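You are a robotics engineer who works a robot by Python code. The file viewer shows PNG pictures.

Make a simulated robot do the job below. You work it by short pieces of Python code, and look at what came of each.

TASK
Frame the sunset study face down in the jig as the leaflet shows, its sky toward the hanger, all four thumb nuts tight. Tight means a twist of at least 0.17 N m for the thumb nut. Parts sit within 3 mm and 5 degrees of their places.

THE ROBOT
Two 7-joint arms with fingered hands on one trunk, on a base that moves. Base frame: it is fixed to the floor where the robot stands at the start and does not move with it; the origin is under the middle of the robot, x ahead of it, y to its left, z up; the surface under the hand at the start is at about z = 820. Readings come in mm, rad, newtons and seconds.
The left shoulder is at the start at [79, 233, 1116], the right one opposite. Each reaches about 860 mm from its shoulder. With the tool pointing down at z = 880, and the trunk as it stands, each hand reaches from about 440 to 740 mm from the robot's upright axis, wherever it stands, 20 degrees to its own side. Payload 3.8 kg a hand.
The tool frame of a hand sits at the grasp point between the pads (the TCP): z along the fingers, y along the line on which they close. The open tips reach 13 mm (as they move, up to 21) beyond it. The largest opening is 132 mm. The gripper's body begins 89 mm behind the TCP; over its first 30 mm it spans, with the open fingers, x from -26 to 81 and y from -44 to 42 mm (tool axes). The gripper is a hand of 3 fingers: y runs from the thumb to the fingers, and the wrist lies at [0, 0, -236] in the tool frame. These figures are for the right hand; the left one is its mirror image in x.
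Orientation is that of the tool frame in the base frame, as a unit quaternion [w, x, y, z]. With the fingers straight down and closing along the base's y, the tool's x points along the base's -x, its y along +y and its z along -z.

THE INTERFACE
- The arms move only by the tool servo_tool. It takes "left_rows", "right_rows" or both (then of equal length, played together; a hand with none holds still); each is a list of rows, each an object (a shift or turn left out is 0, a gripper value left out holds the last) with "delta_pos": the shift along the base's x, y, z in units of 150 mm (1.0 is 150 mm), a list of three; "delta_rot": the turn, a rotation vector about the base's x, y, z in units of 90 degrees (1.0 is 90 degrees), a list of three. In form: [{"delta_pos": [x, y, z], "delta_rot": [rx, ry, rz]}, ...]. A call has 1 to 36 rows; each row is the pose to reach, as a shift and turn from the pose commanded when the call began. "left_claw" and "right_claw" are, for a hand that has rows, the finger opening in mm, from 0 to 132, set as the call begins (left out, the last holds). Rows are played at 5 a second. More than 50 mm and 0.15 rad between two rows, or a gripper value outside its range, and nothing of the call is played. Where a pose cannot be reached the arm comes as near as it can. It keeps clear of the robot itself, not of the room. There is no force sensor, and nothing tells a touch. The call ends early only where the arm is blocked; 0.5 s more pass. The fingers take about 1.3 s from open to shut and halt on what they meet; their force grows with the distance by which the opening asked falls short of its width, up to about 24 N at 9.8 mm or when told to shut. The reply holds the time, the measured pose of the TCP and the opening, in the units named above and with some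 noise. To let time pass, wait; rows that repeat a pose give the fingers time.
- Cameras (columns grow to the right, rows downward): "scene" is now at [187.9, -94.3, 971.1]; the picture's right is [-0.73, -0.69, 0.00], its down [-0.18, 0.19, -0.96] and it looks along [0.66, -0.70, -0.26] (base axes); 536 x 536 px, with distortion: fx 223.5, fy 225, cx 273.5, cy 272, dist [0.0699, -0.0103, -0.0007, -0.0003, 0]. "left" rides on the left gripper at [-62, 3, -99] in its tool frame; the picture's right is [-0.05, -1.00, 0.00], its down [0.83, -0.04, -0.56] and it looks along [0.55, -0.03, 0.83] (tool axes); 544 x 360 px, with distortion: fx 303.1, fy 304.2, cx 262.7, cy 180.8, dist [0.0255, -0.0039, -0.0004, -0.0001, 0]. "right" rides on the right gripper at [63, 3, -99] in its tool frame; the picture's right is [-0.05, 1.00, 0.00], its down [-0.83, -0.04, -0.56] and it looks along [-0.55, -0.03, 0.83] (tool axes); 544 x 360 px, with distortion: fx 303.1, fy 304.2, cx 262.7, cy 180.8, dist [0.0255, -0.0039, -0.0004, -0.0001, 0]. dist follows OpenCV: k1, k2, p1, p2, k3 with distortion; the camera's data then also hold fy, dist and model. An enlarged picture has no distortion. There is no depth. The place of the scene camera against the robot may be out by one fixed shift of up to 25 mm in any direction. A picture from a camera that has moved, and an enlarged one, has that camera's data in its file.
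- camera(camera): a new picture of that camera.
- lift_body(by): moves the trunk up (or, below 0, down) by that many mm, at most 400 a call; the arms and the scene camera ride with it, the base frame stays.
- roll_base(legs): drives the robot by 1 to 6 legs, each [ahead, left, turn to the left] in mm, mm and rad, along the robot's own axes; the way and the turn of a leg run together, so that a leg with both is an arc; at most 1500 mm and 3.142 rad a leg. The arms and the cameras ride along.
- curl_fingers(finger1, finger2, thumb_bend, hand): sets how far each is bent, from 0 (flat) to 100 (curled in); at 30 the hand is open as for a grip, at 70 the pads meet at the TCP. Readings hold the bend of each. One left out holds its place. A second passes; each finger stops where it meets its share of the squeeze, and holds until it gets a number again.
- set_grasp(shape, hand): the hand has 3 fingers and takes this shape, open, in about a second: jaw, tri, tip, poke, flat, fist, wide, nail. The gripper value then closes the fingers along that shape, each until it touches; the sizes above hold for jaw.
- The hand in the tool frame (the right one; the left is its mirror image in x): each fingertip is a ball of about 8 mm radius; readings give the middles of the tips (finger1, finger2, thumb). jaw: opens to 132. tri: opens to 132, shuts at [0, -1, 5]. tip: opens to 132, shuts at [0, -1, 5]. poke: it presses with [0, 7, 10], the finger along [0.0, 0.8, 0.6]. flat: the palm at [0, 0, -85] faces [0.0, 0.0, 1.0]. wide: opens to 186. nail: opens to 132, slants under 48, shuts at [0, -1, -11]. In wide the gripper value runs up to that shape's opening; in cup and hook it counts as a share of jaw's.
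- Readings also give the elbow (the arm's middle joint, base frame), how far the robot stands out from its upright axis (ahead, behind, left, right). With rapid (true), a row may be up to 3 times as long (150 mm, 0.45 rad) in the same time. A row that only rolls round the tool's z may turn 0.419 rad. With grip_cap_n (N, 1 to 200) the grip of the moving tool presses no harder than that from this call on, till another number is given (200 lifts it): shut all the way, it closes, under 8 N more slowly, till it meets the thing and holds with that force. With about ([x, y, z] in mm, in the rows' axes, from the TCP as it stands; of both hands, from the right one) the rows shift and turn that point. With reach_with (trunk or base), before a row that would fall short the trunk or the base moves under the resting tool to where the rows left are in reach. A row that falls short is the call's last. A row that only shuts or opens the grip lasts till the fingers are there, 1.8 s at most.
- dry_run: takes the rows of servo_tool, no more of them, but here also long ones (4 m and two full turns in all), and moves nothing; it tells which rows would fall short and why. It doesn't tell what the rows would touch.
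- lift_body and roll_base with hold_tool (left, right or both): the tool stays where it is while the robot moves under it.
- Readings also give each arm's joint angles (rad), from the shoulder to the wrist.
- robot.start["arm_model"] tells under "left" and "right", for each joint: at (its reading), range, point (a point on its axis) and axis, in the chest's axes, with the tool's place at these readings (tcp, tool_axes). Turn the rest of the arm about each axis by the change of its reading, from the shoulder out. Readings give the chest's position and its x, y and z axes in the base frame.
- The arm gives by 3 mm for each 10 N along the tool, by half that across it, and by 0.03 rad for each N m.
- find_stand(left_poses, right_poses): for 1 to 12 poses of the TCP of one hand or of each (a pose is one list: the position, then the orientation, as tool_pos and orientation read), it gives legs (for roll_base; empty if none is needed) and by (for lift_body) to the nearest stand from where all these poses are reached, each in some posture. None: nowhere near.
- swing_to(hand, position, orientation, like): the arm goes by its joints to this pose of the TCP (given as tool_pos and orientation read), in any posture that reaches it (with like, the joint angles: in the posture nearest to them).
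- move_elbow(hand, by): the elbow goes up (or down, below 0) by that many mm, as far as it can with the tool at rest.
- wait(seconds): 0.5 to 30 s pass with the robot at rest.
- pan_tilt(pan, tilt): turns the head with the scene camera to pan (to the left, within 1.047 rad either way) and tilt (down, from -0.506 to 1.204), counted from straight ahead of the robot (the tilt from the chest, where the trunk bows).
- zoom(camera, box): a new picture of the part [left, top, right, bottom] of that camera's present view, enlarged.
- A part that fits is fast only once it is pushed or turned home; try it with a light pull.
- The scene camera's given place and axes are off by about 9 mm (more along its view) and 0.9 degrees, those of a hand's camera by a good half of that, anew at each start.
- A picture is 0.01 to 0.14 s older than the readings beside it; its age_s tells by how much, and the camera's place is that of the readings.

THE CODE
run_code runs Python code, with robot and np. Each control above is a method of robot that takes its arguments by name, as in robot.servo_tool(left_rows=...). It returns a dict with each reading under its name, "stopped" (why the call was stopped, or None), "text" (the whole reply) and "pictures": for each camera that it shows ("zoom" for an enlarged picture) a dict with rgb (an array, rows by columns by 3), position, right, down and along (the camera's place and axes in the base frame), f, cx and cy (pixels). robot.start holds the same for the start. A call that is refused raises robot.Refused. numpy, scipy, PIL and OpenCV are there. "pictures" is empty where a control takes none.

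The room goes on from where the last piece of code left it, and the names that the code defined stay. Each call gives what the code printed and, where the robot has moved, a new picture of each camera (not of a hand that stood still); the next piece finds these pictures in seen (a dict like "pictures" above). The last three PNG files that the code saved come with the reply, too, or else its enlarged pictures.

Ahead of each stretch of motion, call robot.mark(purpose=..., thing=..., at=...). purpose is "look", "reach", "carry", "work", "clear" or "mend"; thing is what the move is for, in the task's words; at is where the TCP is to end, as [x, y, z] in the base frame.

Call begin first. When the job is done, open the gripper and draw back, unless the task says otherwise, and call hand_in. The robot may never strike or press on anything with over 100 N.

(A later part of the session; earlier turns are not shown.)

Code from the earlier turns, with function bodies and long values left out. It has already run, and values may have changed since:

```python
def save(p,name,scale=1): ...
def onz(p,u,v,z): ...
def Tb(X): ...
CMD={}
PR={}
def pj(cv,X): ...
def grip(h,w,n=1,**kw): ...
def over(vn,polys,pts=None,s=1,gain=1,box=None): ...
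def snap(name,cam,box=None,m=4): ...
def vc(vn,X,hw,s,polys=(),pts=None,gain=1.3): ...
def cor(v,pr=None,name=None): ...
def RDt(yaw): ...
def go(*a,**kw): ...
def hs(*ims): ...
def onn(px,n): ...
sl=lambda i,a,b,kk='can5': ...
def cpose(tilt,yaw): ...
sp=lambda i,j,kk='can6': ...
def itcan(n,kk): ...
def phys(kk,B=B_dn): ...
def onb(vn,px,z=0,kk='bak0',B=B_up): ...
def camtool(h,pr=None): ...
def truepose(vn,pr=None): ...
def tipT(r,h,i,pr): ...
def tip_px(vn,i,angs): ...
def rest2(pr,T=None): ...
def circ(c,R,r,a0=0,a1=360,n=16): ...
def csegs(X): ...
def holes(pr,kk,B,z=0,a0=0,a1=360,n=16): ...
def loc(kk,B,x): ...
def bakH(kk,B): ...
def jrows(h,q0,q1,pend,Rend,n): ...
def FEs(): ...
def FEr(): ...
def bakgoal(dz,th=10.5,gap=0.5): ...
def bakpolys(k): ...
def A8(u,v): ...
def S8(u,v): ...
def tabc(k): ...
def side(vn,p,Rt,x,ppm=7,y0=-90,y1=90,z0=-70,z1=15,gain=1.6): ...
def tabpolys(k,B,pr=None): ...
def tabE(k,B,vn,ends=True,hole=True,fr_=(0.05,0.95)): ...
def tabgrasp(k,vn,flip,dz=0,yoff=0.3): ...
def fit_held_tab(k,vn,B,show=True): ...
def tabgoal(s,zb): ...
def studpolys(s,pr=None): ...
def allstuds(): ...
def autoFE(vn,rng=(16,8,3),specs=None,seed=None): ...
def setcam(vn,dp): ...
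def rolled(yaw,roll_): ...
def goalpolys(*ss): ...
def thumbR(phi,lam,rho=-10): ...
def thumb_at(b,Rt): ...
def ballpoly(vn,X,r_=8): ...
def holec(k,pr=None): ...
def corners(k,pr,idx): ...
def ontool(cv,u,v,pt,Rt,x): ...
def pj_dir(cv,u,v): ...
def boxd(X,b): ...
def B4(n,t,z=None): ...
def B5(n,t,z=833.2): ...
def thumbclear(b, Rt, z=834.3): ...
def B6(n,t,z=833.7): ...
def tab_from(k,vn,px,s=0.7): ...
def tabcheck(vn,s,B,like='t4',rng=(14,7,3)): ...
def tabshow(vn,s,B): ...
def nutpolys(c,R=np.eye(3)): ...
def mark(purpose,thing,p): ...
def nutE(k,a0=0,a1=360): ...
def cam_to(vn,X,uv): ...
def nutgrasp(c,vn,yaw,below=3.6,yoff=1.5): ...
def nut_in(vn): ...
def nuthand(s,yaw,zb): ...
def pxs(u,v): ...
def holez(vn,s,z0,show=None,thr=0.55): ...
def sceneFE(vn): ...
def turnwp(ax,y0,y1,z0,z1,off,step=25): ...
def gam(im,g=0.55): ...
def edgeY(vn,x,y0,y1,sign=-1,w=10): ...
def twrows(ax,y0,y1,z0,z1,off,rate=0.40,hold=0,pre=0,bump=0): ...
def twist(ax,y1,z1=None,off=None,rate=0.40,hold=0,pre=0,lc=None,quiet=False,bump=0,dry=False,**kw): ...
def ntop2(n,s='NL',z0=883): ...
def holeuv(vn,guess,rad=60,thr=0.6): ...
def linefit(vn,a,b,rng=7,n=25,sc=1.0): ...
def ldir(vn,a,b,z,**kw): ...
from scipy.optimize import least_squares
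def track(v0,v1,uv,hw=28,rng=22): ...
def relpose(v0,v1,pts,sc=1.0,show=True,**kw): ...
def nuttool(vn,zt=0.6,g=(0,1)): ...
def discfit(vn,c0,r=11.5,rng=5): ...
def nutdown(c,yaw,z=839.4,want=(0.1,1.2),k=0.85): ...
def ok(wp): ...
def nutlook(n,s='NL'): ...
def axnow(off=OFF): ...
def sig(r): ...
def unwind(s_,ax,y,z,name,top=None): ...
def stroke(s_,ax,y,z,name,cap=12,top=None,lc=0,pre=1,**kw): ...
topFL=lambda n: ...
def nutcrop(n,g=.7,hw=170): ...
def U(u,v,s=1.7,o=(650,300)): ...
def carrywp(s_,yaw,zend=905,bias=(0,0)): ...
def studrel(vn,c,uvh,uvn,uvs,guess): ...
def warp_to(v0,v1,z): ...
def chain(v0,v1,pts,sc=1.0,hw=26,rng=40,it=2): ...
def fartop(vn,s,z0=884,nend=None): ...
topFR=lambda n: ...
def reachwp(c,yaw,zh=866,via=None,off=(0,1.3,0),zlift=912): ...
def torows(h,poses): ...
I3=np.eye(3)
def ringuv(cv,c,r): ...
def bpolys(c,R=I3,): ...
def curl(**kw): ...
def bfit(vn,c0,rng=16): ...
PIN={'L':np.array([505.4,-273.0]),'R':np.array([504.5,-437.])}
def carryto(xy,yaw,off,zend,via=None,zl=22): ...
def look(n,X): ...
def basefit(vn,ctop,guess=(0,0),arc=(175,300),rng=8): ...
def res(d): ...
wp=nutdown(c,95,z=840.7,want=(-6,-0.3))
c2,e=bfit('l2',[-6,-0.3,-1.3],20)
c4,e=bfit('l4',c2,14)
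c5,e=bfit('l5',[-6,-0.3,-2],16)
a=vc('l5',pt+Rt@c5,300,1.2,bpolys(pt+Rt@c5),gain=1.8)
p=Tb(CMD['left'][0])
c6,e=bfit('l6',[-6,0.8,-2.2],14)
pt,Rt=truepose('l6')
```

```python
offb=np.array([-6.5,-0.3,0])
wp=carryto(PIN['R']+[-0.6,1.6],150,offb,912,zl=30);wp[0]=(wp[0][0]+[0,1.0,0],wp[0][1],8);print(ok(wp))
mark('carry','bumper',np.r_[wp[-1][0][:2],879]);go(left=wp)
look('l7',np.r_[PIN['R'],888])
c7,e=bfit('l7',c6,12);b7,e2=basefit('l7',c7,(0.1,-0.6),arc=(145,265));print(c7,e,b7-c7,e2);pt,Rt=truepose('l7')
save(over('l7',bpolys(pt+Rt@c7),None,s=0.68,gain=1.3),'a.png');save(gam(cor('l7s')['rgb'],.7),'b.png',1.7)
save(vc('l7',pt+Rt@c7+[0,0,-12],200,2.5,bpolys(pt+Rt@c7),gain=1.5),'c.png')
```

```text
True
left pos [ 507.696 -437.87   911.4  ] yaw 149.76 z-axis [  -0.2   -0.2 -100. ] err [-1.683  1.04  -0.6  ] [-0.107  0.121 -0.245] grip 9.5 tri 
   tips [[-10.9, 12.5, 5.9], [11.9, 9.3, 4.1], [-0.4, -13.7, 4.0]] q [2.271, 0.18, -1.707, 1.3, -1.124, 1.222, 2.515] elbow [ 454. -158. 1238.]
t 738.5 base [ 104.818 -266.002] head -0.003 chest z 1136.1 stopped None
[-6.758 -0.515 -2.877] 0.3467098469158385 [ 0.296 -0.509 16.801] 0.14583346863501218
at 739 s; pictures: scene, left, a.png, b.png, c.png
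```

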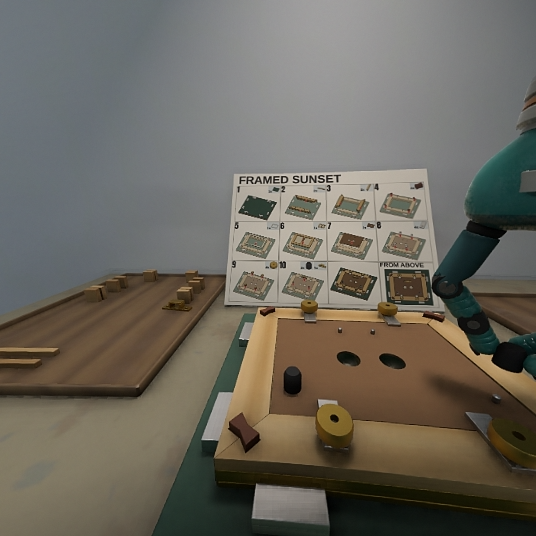

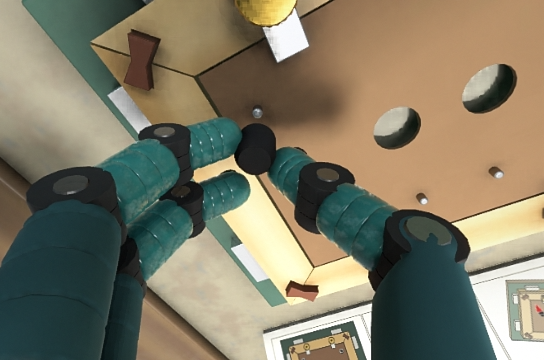

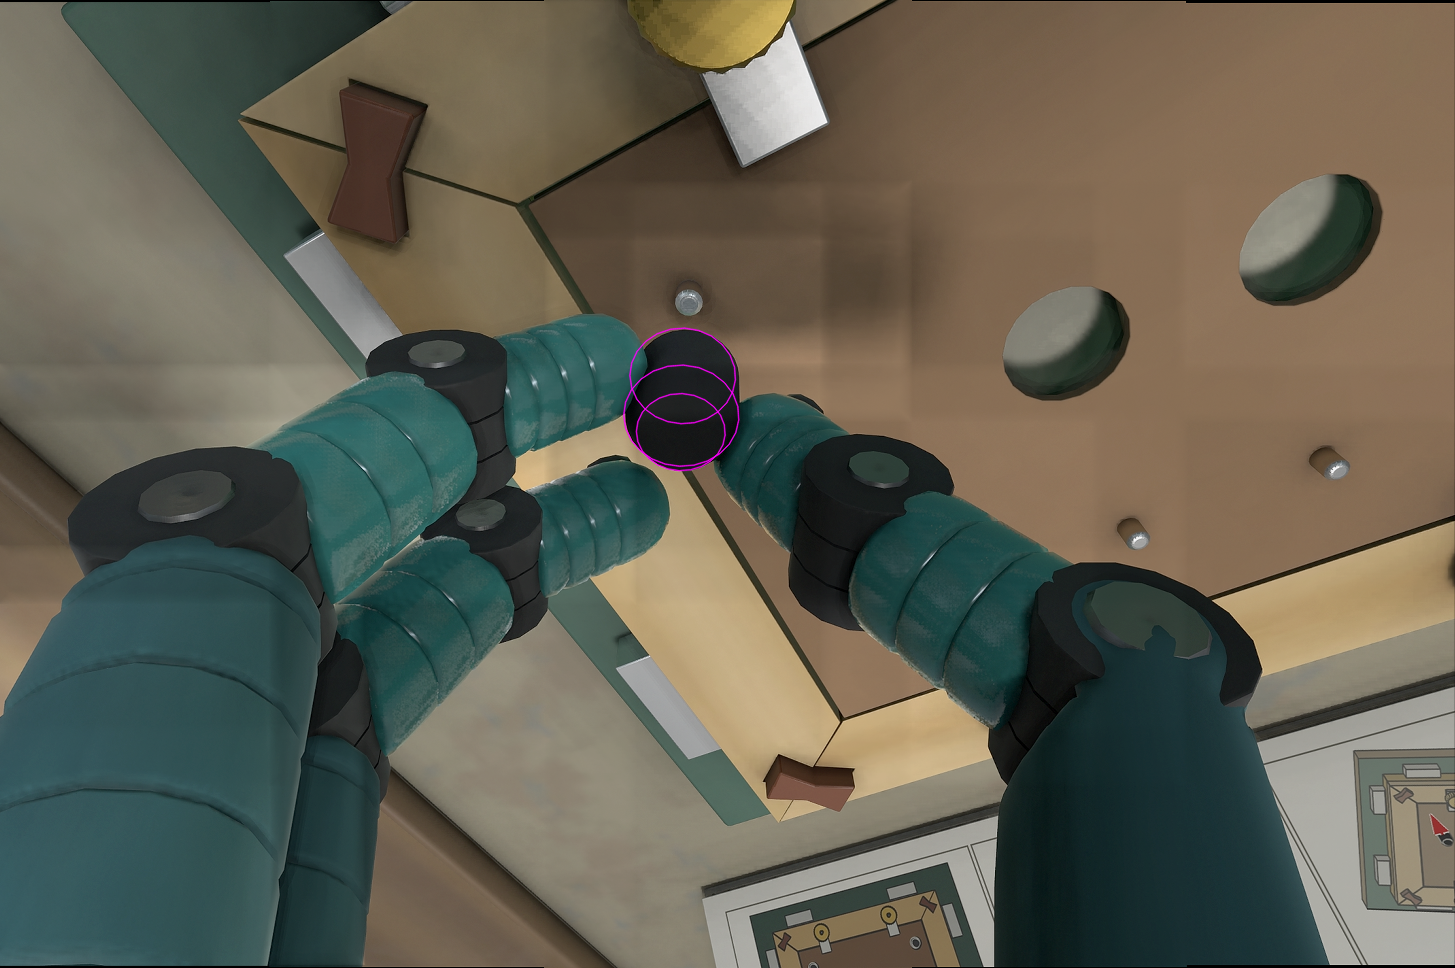

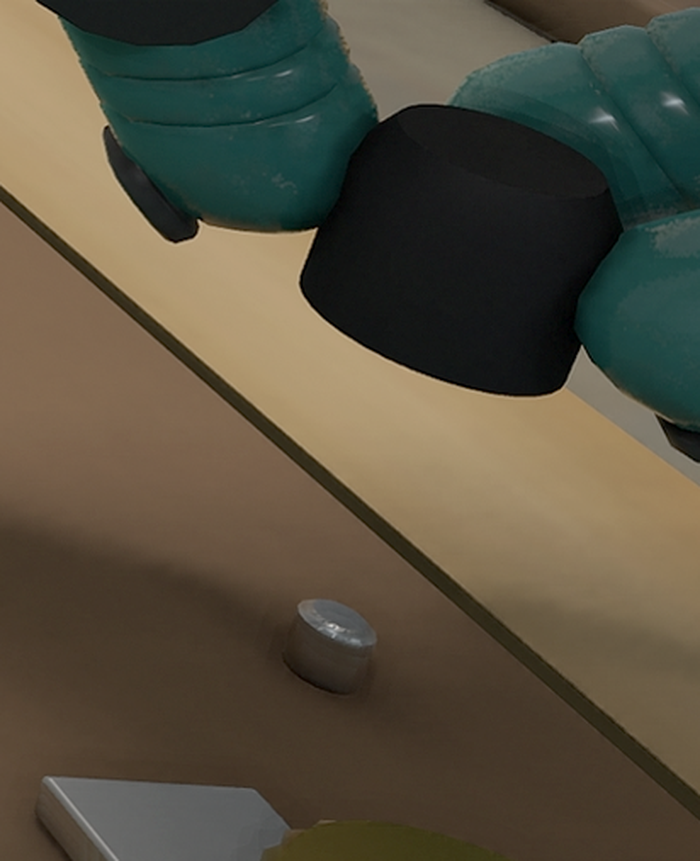

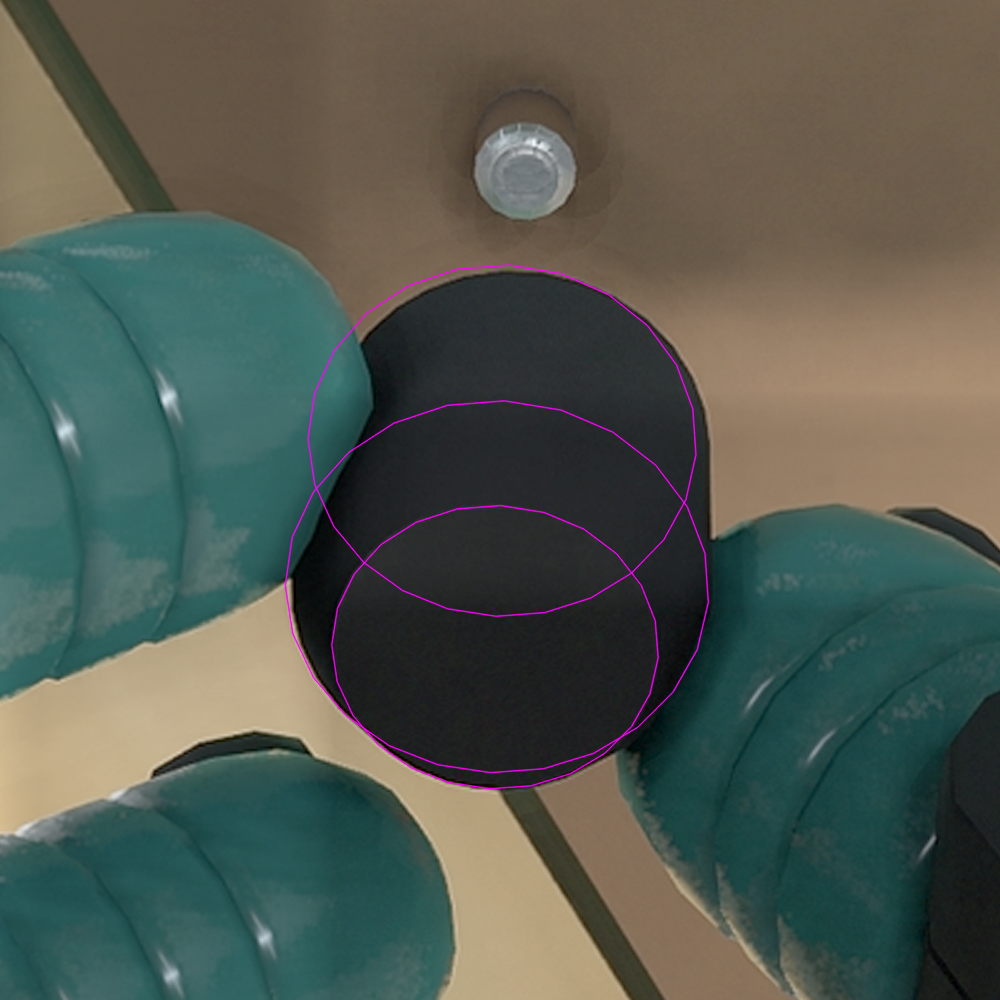

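```python
cv=cor('l7');cs=cor('l7s');T0=pt+Rt@c7;B0=pt+Rt@b7
uvh=pj(cv,T0+[0,0,-12])[0]-200+np.array([525,174])/2.5;us=np.array([337,617])/1.7
def res(d):
    P=B0+d;u=ringuv(cs,B0,8)-pj(cs,P)[0]+us
    return np.r_[(pj(cv,P)[0]-uvh)/8,(u[:,1].max()-396/1.7)/6,(u[:,0].min()-301/1.7)/8]
s=least_squares(res,[0,0,-27]);print(s.x,s.fun,'pin at',B0+s.x,'tcp',pt);d=s.x
P6=B0+d;cam_to('l7s',P6,us);pol=[circ(P6,I3,1.5),circ(P6-[0,0,1.0],I3,2.5),circ(P6-[0,0,6.3],I3,2.5)]
save(hs(over('l7s',bpolys(T0)[:1]+[circ(B0,I3,8,n=32)]+pol,None,s=1.7,gain=2),vc('l7',P6,40,5,pol,gain=1.3)),'a.png')
if np.abs(s.fun).max()<0.5:
    p=Tb(CMD['left'][0]);q=p+[0.8*d[0]-0.4,0.8*d[1]-0.2,d[2]+1.8]
    go(left=[(q+[0,0,7],None,9),(q,None,6)])
    look('l8',np.r_[PIN['R'],880]);c8,e=bfit('l8',c7,6);print(c8,e)
    ptsR=[(241,117,863.9),(521,205,863.9),(744,166,867.9),(828,122,867.9),(287,256,846),(1138,538,869.9),(1338,466,869.9),(842,719,863.9),(617,671,846),(690,757,846),(728,825,828),(766,780,870),(341,92,870)]
    chain('l7','l8',ptsR,sc=0.68);p8,R8=truepose('l8');B8=p8+R8@b7;print('pin rel foot',P6-B8)
    cam_to('l8s',P6,us+[cor('l8s')['cx']-cor('l7s')['cx'],cor('l8s')['cy']-cor('l7s')['cy']])
    save(over('l8s',bpolys(p8+R8@c7)[:1]+[circ(B8,I3,8,n=32)]+pol,None,s=1.9,gain=2),'b.png')
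```

```text
[ -0.768   0.696 -28.339] [ 0.091  0.04  -0.032 -0.069] pin at [ 504.725 -434.228  870.93 ] tcp [ 510.584 -439.078  913.179]
left pos [ 508.271 -439.473  887.1  ] yaw 149.60 z-axis [  -0.4    0.  -100. ] err [-0.094 -0.92   1.639] [ 0.014  0.229 -0.399] grip 7.3 tri 
   tips [[-11.6, 12.5, 6.5], [12.4, 11.1, 4.8], [-0.4, -13.7, 4.0]] q [2.234, 0.154, -1.735, 1.297, -1.152, 1.183, 2.525] elbow [ 458. -163. 1224.]
t 739.9 base [ 104.818 -266.002] head -0.003 chest z 1136.2 stopped None
[-6.574 -0.648 -1.742] 0.33199791892157504
chain 11 pts rms 1.99 [ 0.004  0.009  0.004 -2.684  1.341  0.392]
pin rel foot [ 0.168  1.372 -1.989]
at 740 s; pictures: scene, left, a.png, b.png
```

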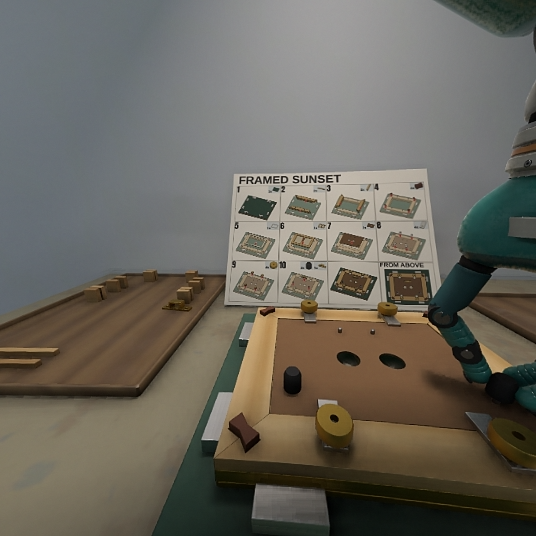

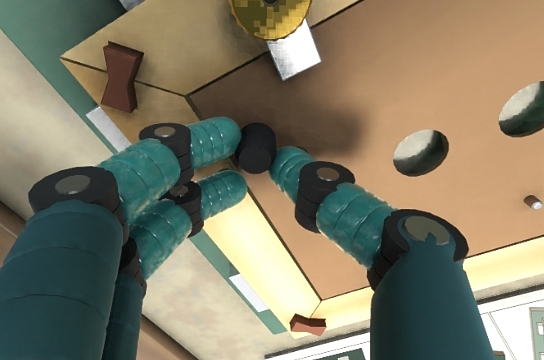

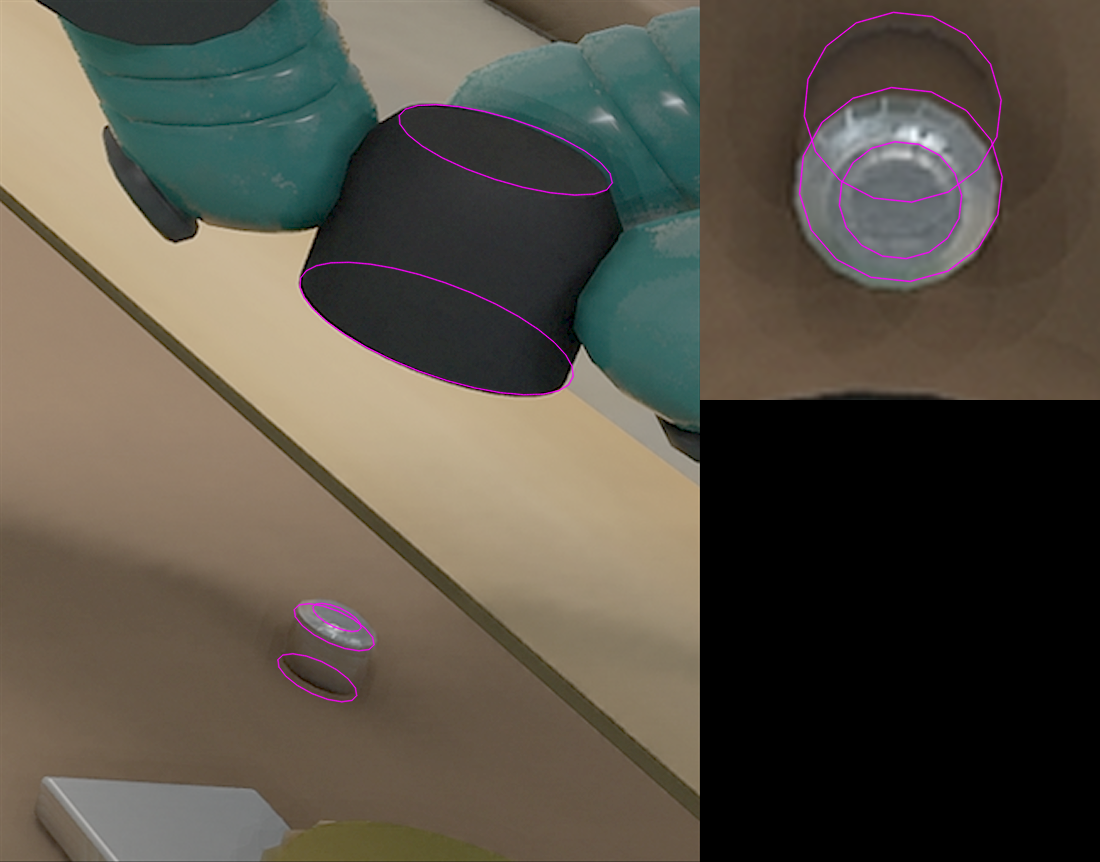

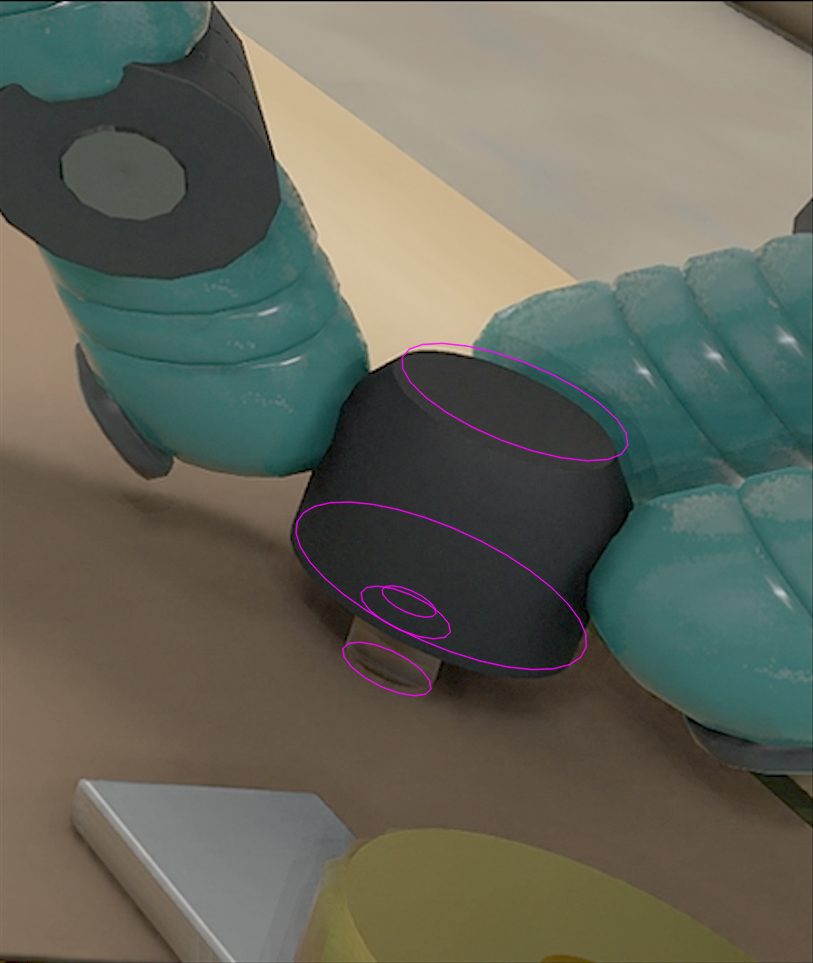

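```python
p=Tb(CMD['left'][0]);go(left=[(p+[-0.1,1.0,-0.7],None,2)],quiet=True)
look('l9',np.r_[PIN['R'],880])
save(gam(cor('l8')['rgb'],.7),'a.png',0.68)
pts8=[(160,155,863.9),(498,254,863.9),(752,216,867.9),(857,164,867.9),(229,305,846),(1436,548,869.9),(861,806,863.9),(611,745,846),(697,833,846),(735,893,828),(775,862,870),(278,112,870)]
chain('l8','l9',pts8,sc=0.68);p9,R9=truepose('l9');B9=p9+R9@b7+[0.26,0.26,-0.6];print('pin rel foot',P6-B9)
cam_to('l9s',P6,us+[cor('l9s')['cx']-cor('l7s')['cx'],cor('l9s')['cy']-cor('l7s')['cy']])
save(over('l9s',[circ(B9,I3,8,n=32),circ(P6,I3,8,n=32)]+pol,None,s=1.9,gain=2),'b.png')
```

```text
chain 11 pts rms 0.33 [ 0.005  0.01   0.004 -2.045  2.764  0.854]
pin rel foot [ 0.241 -0.527 -0.383]
at 741 s; pictures: scene, a.png, b.png
```

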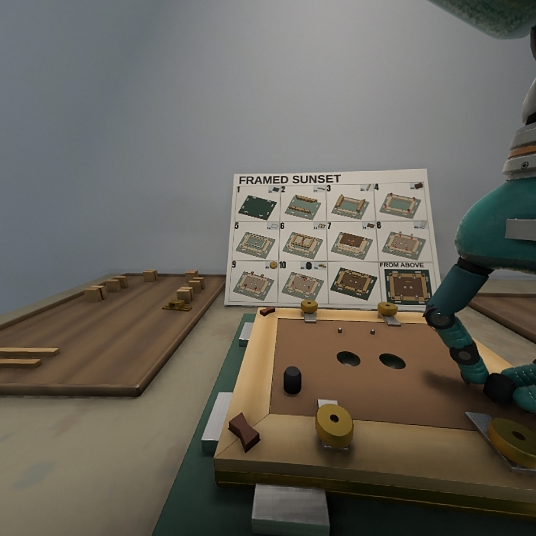

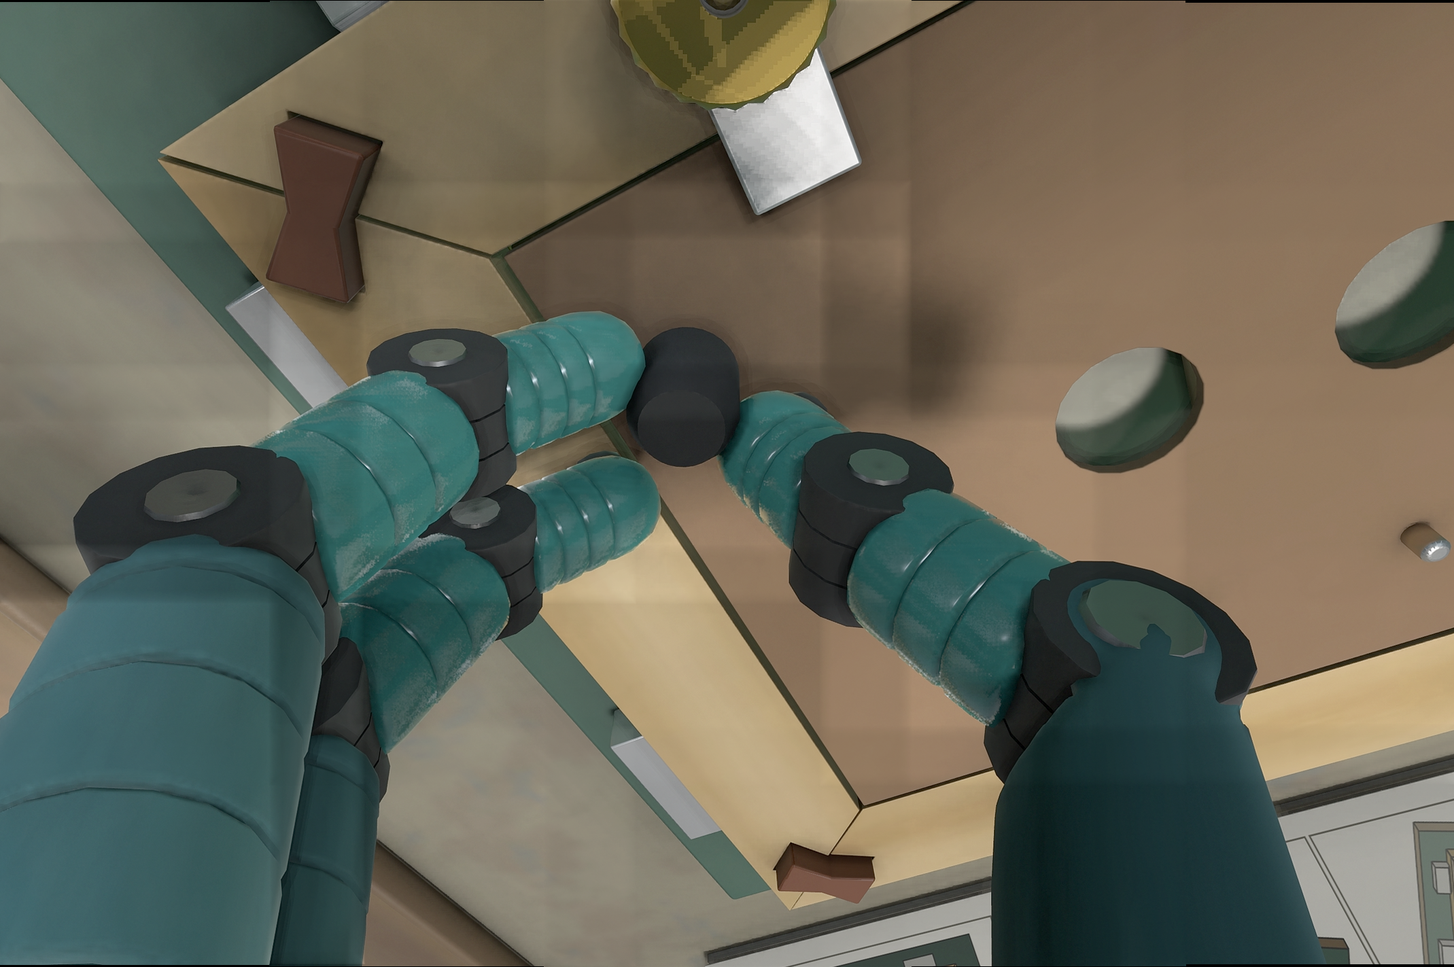

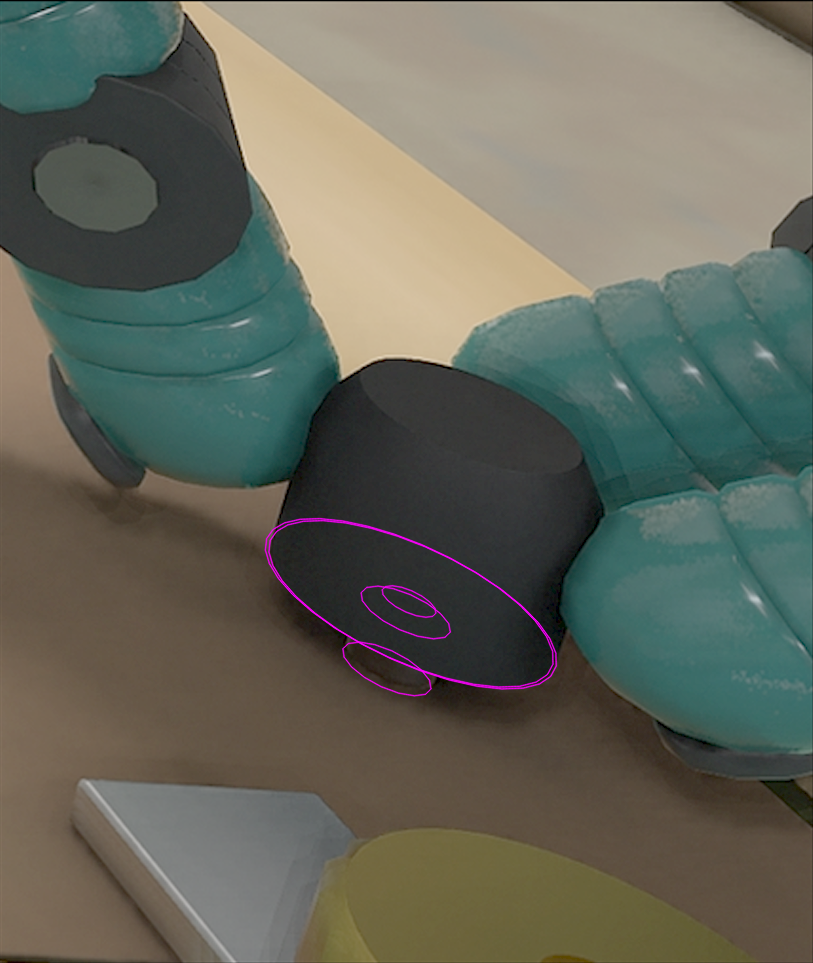

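```python
p=Tb(CMD['left'][0]);print(p);q=np.r_[p[:2]+[0.1,-0.2],878.4]
go(left=[(q,None,2.2)],quiet=True)
look('l10',np.r_[PIN['R'],880]);c10,e=bfit('l10',c8,10);print(c10,e)
chain('l8','l10',pts8,sc=0.68);p_,R_=truepose('l10');dz=(p_+R_@c10-P6);print('top rel pin top',dz)
ims=[gam(cor('l10s')['rgb'],.6)]
if dz[2]<12 and e<0.5:
    mark('work','bumper',np.r_[q[:2],875.4])
    go(left=[(np.r_[q[:2],875.4],None,1.5)],hold=2,lc=0,grip_cap_n=14)
    look('l11',np.r_[PIN['R'],880]);c11,e=bfit('l11',c10,12);print(c11,e)
    chain('l8','l11',pts8,sc=0.68);p_,R_=truepose('l11');print('tcp',p_,'top rel pin top',p_+R_@c11-P6);ims.append(gam(cor('l11s')['rgb'],.6))
save(hs(*ims),'a.png',1.6)
```

```text
[ 508.265 -437.553  884.761]
[-6.961 -0.936 -3.127] 0.4324312240444129
chain 11 pts rms 0.85 [ 0.007  0.009  0.005 -2.637  2.299  0.353]
top rel pin top [-0.77   0.254 11.832]
left pos [ 508.156 -437.674  877.3  ] yaw 149.76 z-axis [  -0.4   -0.2 -100. ] err [-0.209  0.079  1.9  ] [-0.101  0.236 -0.245] grip 7.5 tri 
   tips [[-12.1, 14.6, 5.3], [12.0, 1.0, 0.9], [-0.3, -10.6, 3.4]] q [2.22, 0.15, -1.745, 1.295, -1.161, 1.169, 2.527] elbow [ 459. -164. 1220.]
t 743.6 base [ 104.818 -266.002] head -0.003 chest z 1136.2 stopped None
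[-7.747  0.385 -5.174] 0.8981726079317498
chain 11 pts rms 0.93 [ 0.008  0.009  0.004 -1.999  3.493  0.205]
tcp [ 509.891 -438.909  878.422] top rel pin top [-1.712 -1.189 12.731]
at 744 s; pictures: scene, left, a.png
```

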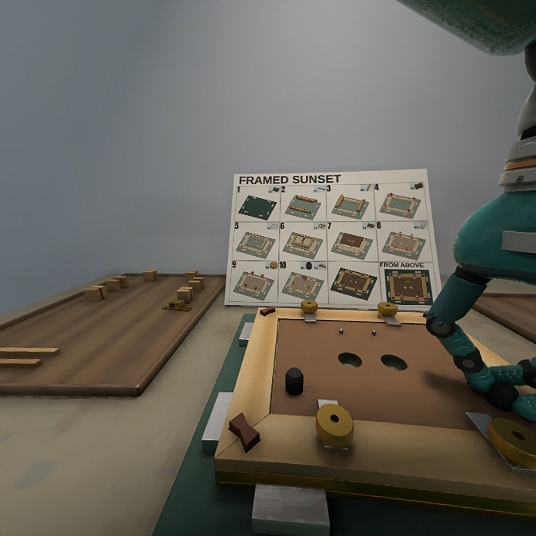

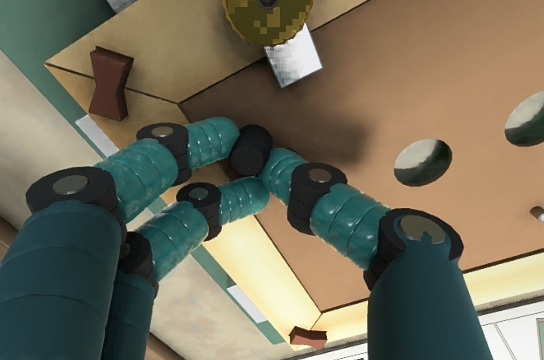

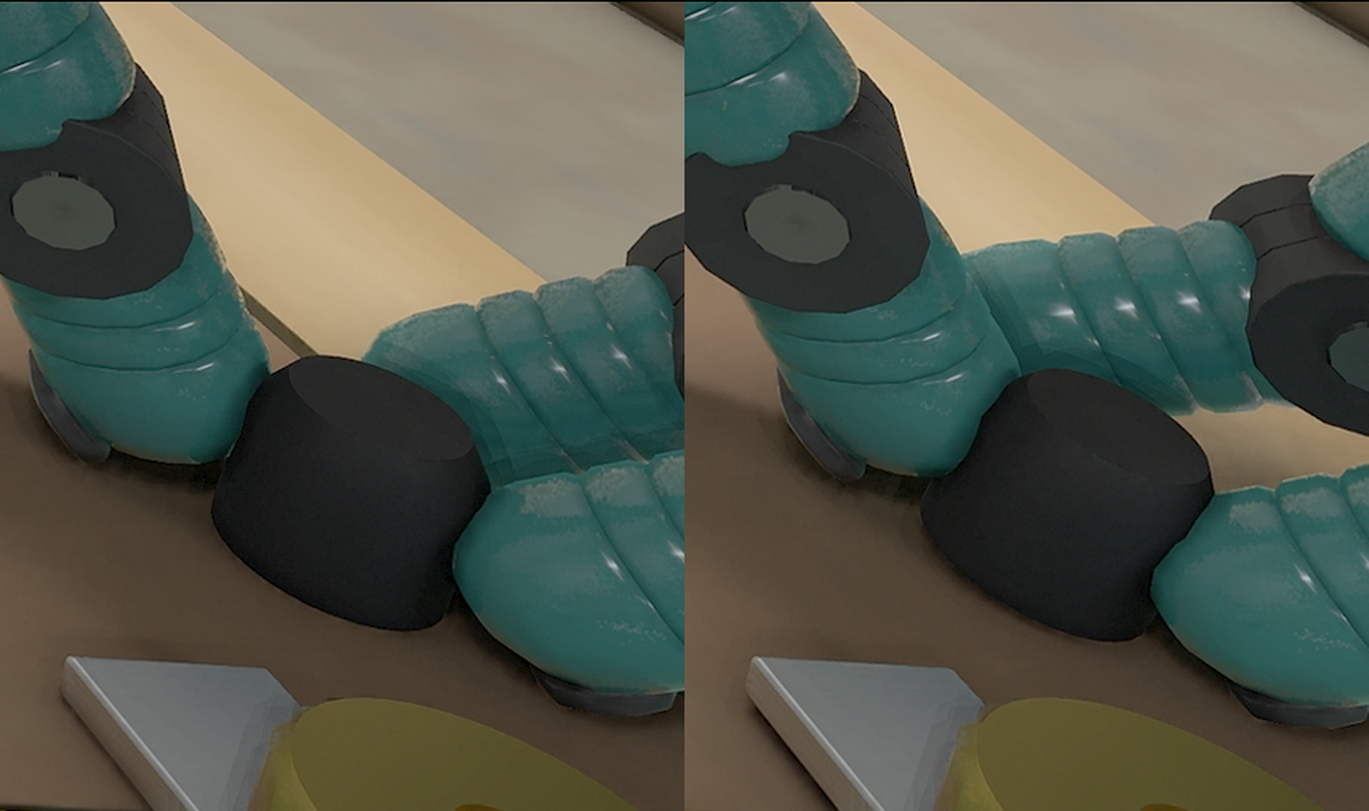

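```python
p=Tb(CMD['left'][0]);mark('clear','bumper',np.r_[p[:2],879.5])
go(left=[(np.r_[p[:2],879.5],None,3)],lc=26,hold=2)
look('l12',np.r_[PIN['R'],880]);c12,e=bfit('l12',[-6.5,-0.5,-1],16);print(c12,e)
chain('l8','l12',pts8,sc=0.68);p_,R_=truepose('l12');T=p_+R_@c12;print('tcp',p_,'top rel pin top',T-P6)
cam_to('l12s',P6,us+[cor('l12s')['cx']-cor('l7s')['cx'],cor('l12s')['cy']-cor('l7s')['cy']])
save(hs(over('l12s',bpolys(P6+[0,0,10.9]),None,s=1.6,gain=2),vc('l12',T+[0,0,-6],170,2.2,bpolys(T),gain=2.2)),'a.png')
```

```text
left pos [ 507.514 -437.187  879.6  ] yaw 149.60 z-axis [  -0.2   -0.2 -100. ] err [-0.851  0.566  0.1  ] [-0.107  0.121 -0.399] grip 26.0 tri 
   tips [[-12.7, 21.0, 4.9], [11.5, 20.4, 5.4], [-0.7, -20.9, 3.3]] q [2.225, 0.154, -1.742, 1.302, -1.159, 1.171, 2.531] elbow [ 460. -163. 1219.]
t 745.6 base [ 104.818 -266.002] head -0.003 chest z 1136.1 stopped None
[-5.389  0.242 -0.296] 0.19724343972484487
chain 11 pts rms 0.76 [ 0.006  0.009  0.004 -2.476  2.861 -0.471]
tcp [ 509.296 -438.378  881.107] top rel pin top [-0.213 -1.663 10.511]
at 746 s; pictures: scene, left, a.png
```

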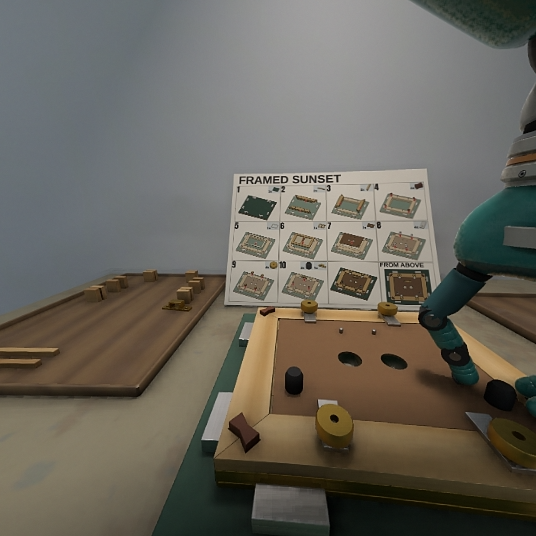

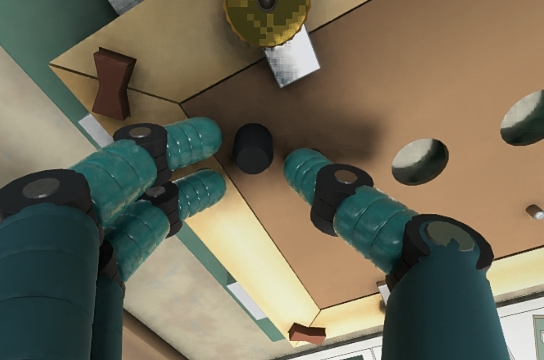

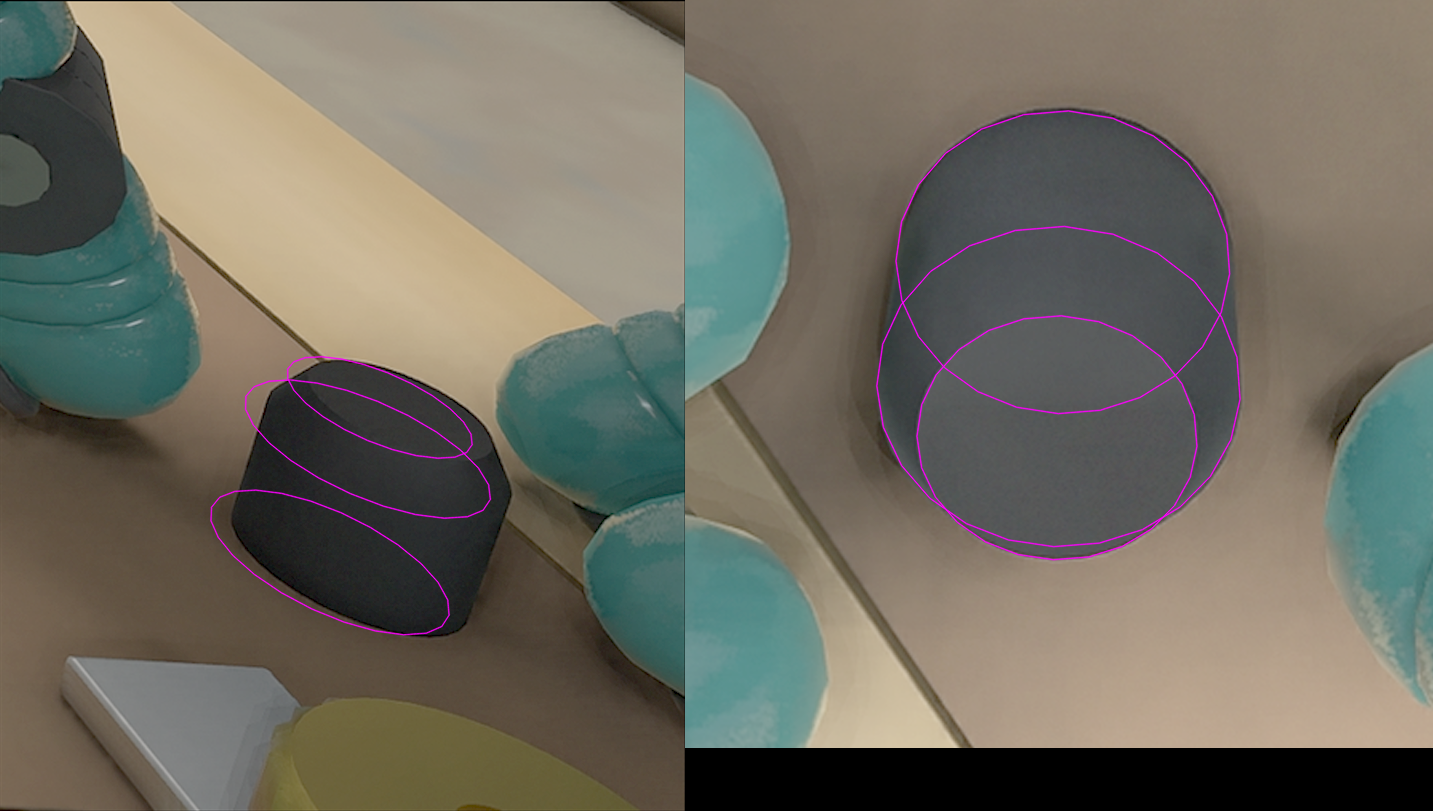

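```python
a=cor('k6s');b=cor('l1s');print(a['position'],b['position'])
# register the two scene close-ups by the tab's corner and the frame's inner corner
ua=np.array([674,796])/1.7;ub=np.array([636,604])/1.6
Xt=onz(a,*ua,867.9+1.2);cam_to('l1s',Xt,ub);b=cor('l1s')
Pp=onz(a,424.5/1.7,630/1.7,869.9+1.2);Tt=onz(b,403.5/1.6,350/1.6,863.6+16.8+1.2);print(Pp,Tt,Tt-Pp)
save(over('l1s',bpolys(np.r_[Pp[:2],881.6]),None,s=1.6,gain=2),'a.png')
```

```text
[ 337.7   -265.841 1018.745] [ 337.385 -265.241 1019.343]
[ 502.805 -271.829  871.1  ] [ 503.305 -271.839  881.6  ] [ 0.501 -0.011 10.5  ]
at 746 s; pictures: a.png
```

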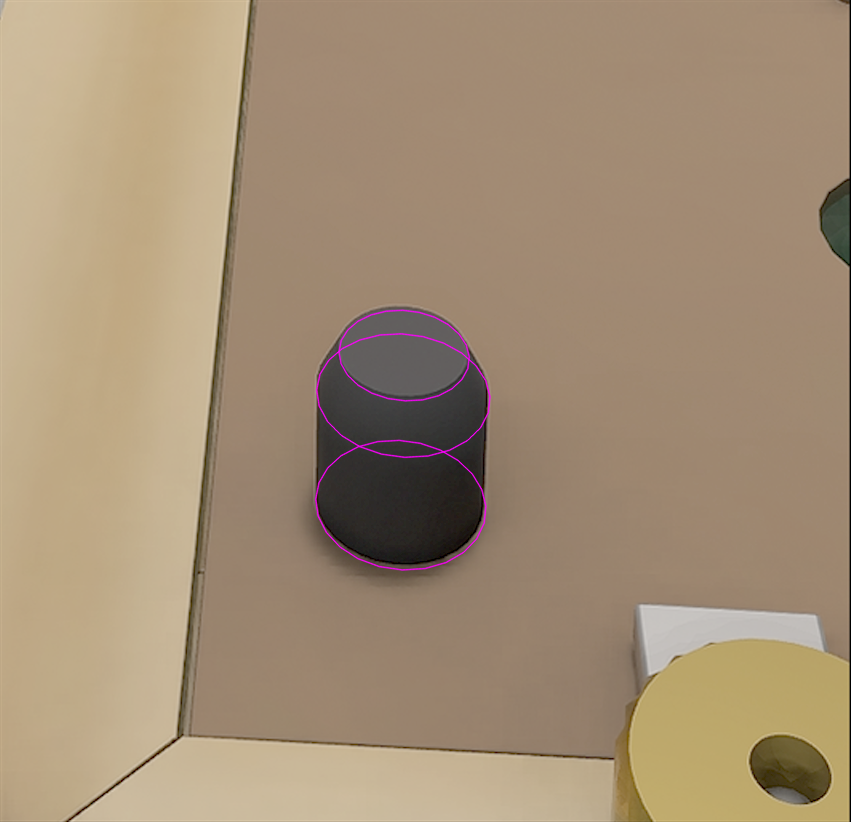

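```python
p=Tb(CMD['left'][0]);mark('mend','bumper',p+[0,1.5,-3])
go(left=[(p+RDt(150)@[0.4,0,0.9],None,3)],quiet=True)
r=grip('left',9,n=2,grip_cap_n=7)
look('l13',np.r_[PIN['R'],880]);c13,e=bfit('l13',[-6,0,-1.3],12);b13,e2=basefit('l13',c13,(0.1,-0.3),arc=(145,265));print(c13,e,b13-c13,e2)
chain('l8','l13',pts8,sc=0.68);p_,R_=truepose('l13');T=p_+R_@c13;print('top rel pin',T-P6,'foot',p_+R_@b13-P6)
cam_to('l13s',P6,us+[cor('l13s')['cx']-cor('l7s')['cx'],cor('l13s')['cy']-cor('l7s')['cy']])
save(hs(over('l13s',bpolys(P6+[0,0,10.9]),None,s=1.6,gain=2),vc('l13',T+[0,0,-6],170,2.2,bpolys(T),gain=2.2)),'a.png')
```

```text
left pos [ 507.554 -436.518  879.5  ] yaw 149.60 z-axis [  -0.2   -0.2 -100. ] err [-1.157  1.436  0.9  ] [-0.107  0.121 -0.399] grip 11.7 tri 
   tips [[-12.1, 13.8, 5.4], [11.9, 6.8, 2.8], [0.0, -11.7, 2.6]] q [2.225, 0.154, -1.744, 1.302, -1.161, 1.171, 2.531] elbow [ 456. -161. 1219.]
t 747.6 base [ 104.818 -266.002] head -0.003 chest z 1136.1 stopped None
[-5.36   1.296 -2.498] 0.33541598307690224 [ 0.118 -0.711 16.801] 0.21894407635418361
chain 11 pts rms 0.86 [ 0.005  0.009  0.004 -2.69   2.532  0.029]
top rel pin [-0.663 -2.566 11.683] foot [-0.253 -1.827 -5.112]
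at 748 s; pictures: scene, left, a.png
```

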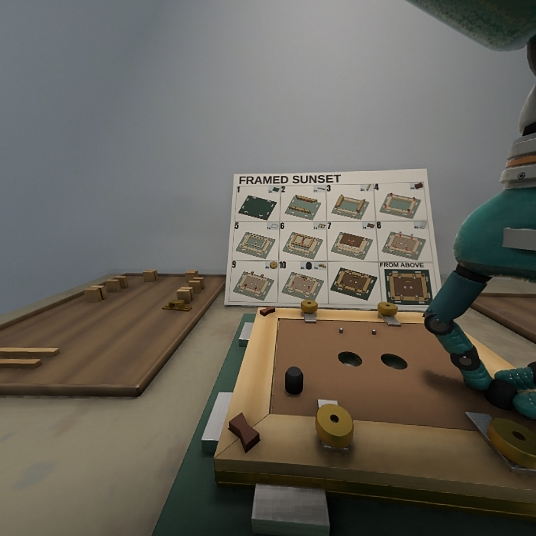

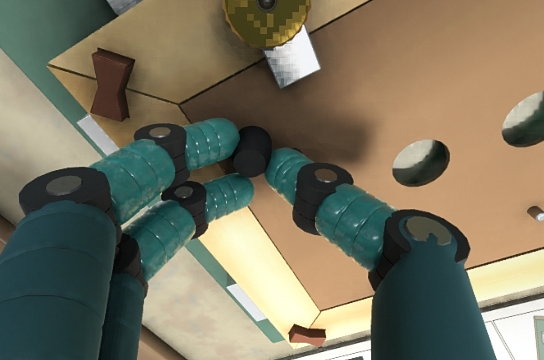

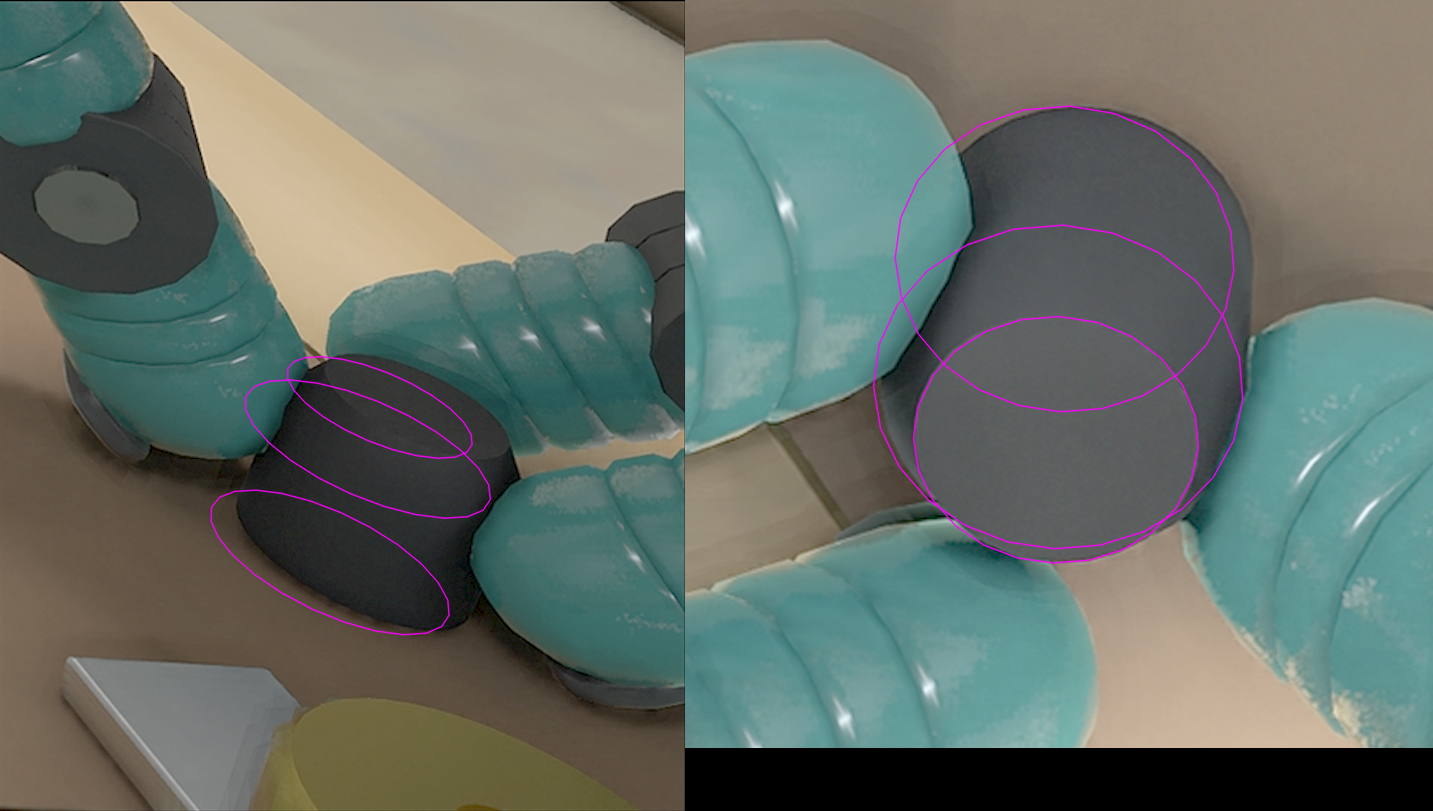

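```python
p=Tb(CMD['left'][0]);q=p+[0.4,1.7,0];mark('work','bumper',q-[0,0,3.5])
go(left=[(q,None,2),(q-[0,0,3.6],None,1.5)],hold=1,blend=0.3)
def bstate(n,c0):
    look(n,np.r_[PIN['R'],880]);c,e=bfit(n,c0,10);b,e2=basefit(n,c,(0.1,-0.3),arc=(145,265))
    chain('l8',n,pts8,sc=0.68);p_,R_=truepose(n);print(n,'in hand',c,round(e,2),'tcp',p_,'top rel pin',p_+R_@c-P6,'foot',p_+R_@b-P6)
    cam_to(n+'s',P6,us+[cor(n+'s')['cx']-cor('l7s')['cx'],cor(n+'s')['cy']-cor('l7s')['cy']]);return c
c14=bstate('l14',c13)
go(left=[(q+[0,0,2.5],None,2.5)])
c15=bstate('l15',c14)
save(hs(over('l14s',bpolys(P6+[0,0,10.9]),None,s=1.6,gain=2),over('l15s',bpolys(P6+[0,0,10.9]),None,s=1.6,gain=2)),'a.png')
```

```text
left pos [ 509.537 -436.324  877.   ] yaw 149.70 z-axis [  -0.2   -0.2 -100. ] err [ 0.426 -0.071  2.   ] [-0.108  0.121 -0.296] grip 11.7 tri 
   tips [[-12.1, 13.8, 5.4], [11.9, 6.8, 2.8], [0.0, -11.7, 2.6]] q [2.22, 0.154, -1.745, 1.3, -1.161, 1.168, 2.527] elbow [ 460. -162. 1219.]
t 748.7 base [ 104.726 -266.042] head -0.003 chest z 1136.2 stopped None
chain 11 pts rms 1.02 [ 0.007  0.011  0.002 -2.108  2.892  0.12 ]
l14 in hand [-5.11   1.254 -3.037] 0.12 tcp [ 510.319 -437.409  878.427] top rel pin [ 0.555 -1.742 10.572] foot [ 0.466 -1.492 -6.228]
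left pos [ 508.853 -437.268  879.9  ] yaw 149.70 z-axis [  -0.2    0.  -100. ] err [-0.258 -1.015 -1.2  ] [ 0.007  0.114 -0.296] grip 11.1 tri 
   tips [[-12.1, 13.8, 5.4], [11.9, 6.8, 2.8], [-0.4, -13.1, 3.1]] q [2.225, 0.157, -1.744, 1.304, -1.159, 1.173, 2.529] elbow [ 464. -161. 1222.]
t 749.6 base [ 104.818 -266.002] head -0.003 chest z 1136.0 stopped None
chain 11 pts rms 1.04 [ 0.008  0.009  0.004 -2.447  2.923  0.098]
l15 in hand [-4.996  0.929 -1.173] 0.13 tcp [ 510.231 -437.241  880.82 ] top rel pin [ 0.72  -1.328 11.098] foot [ 0.605 -1.12  -5.702]
at 750 s; pictures: scene, a.png
```

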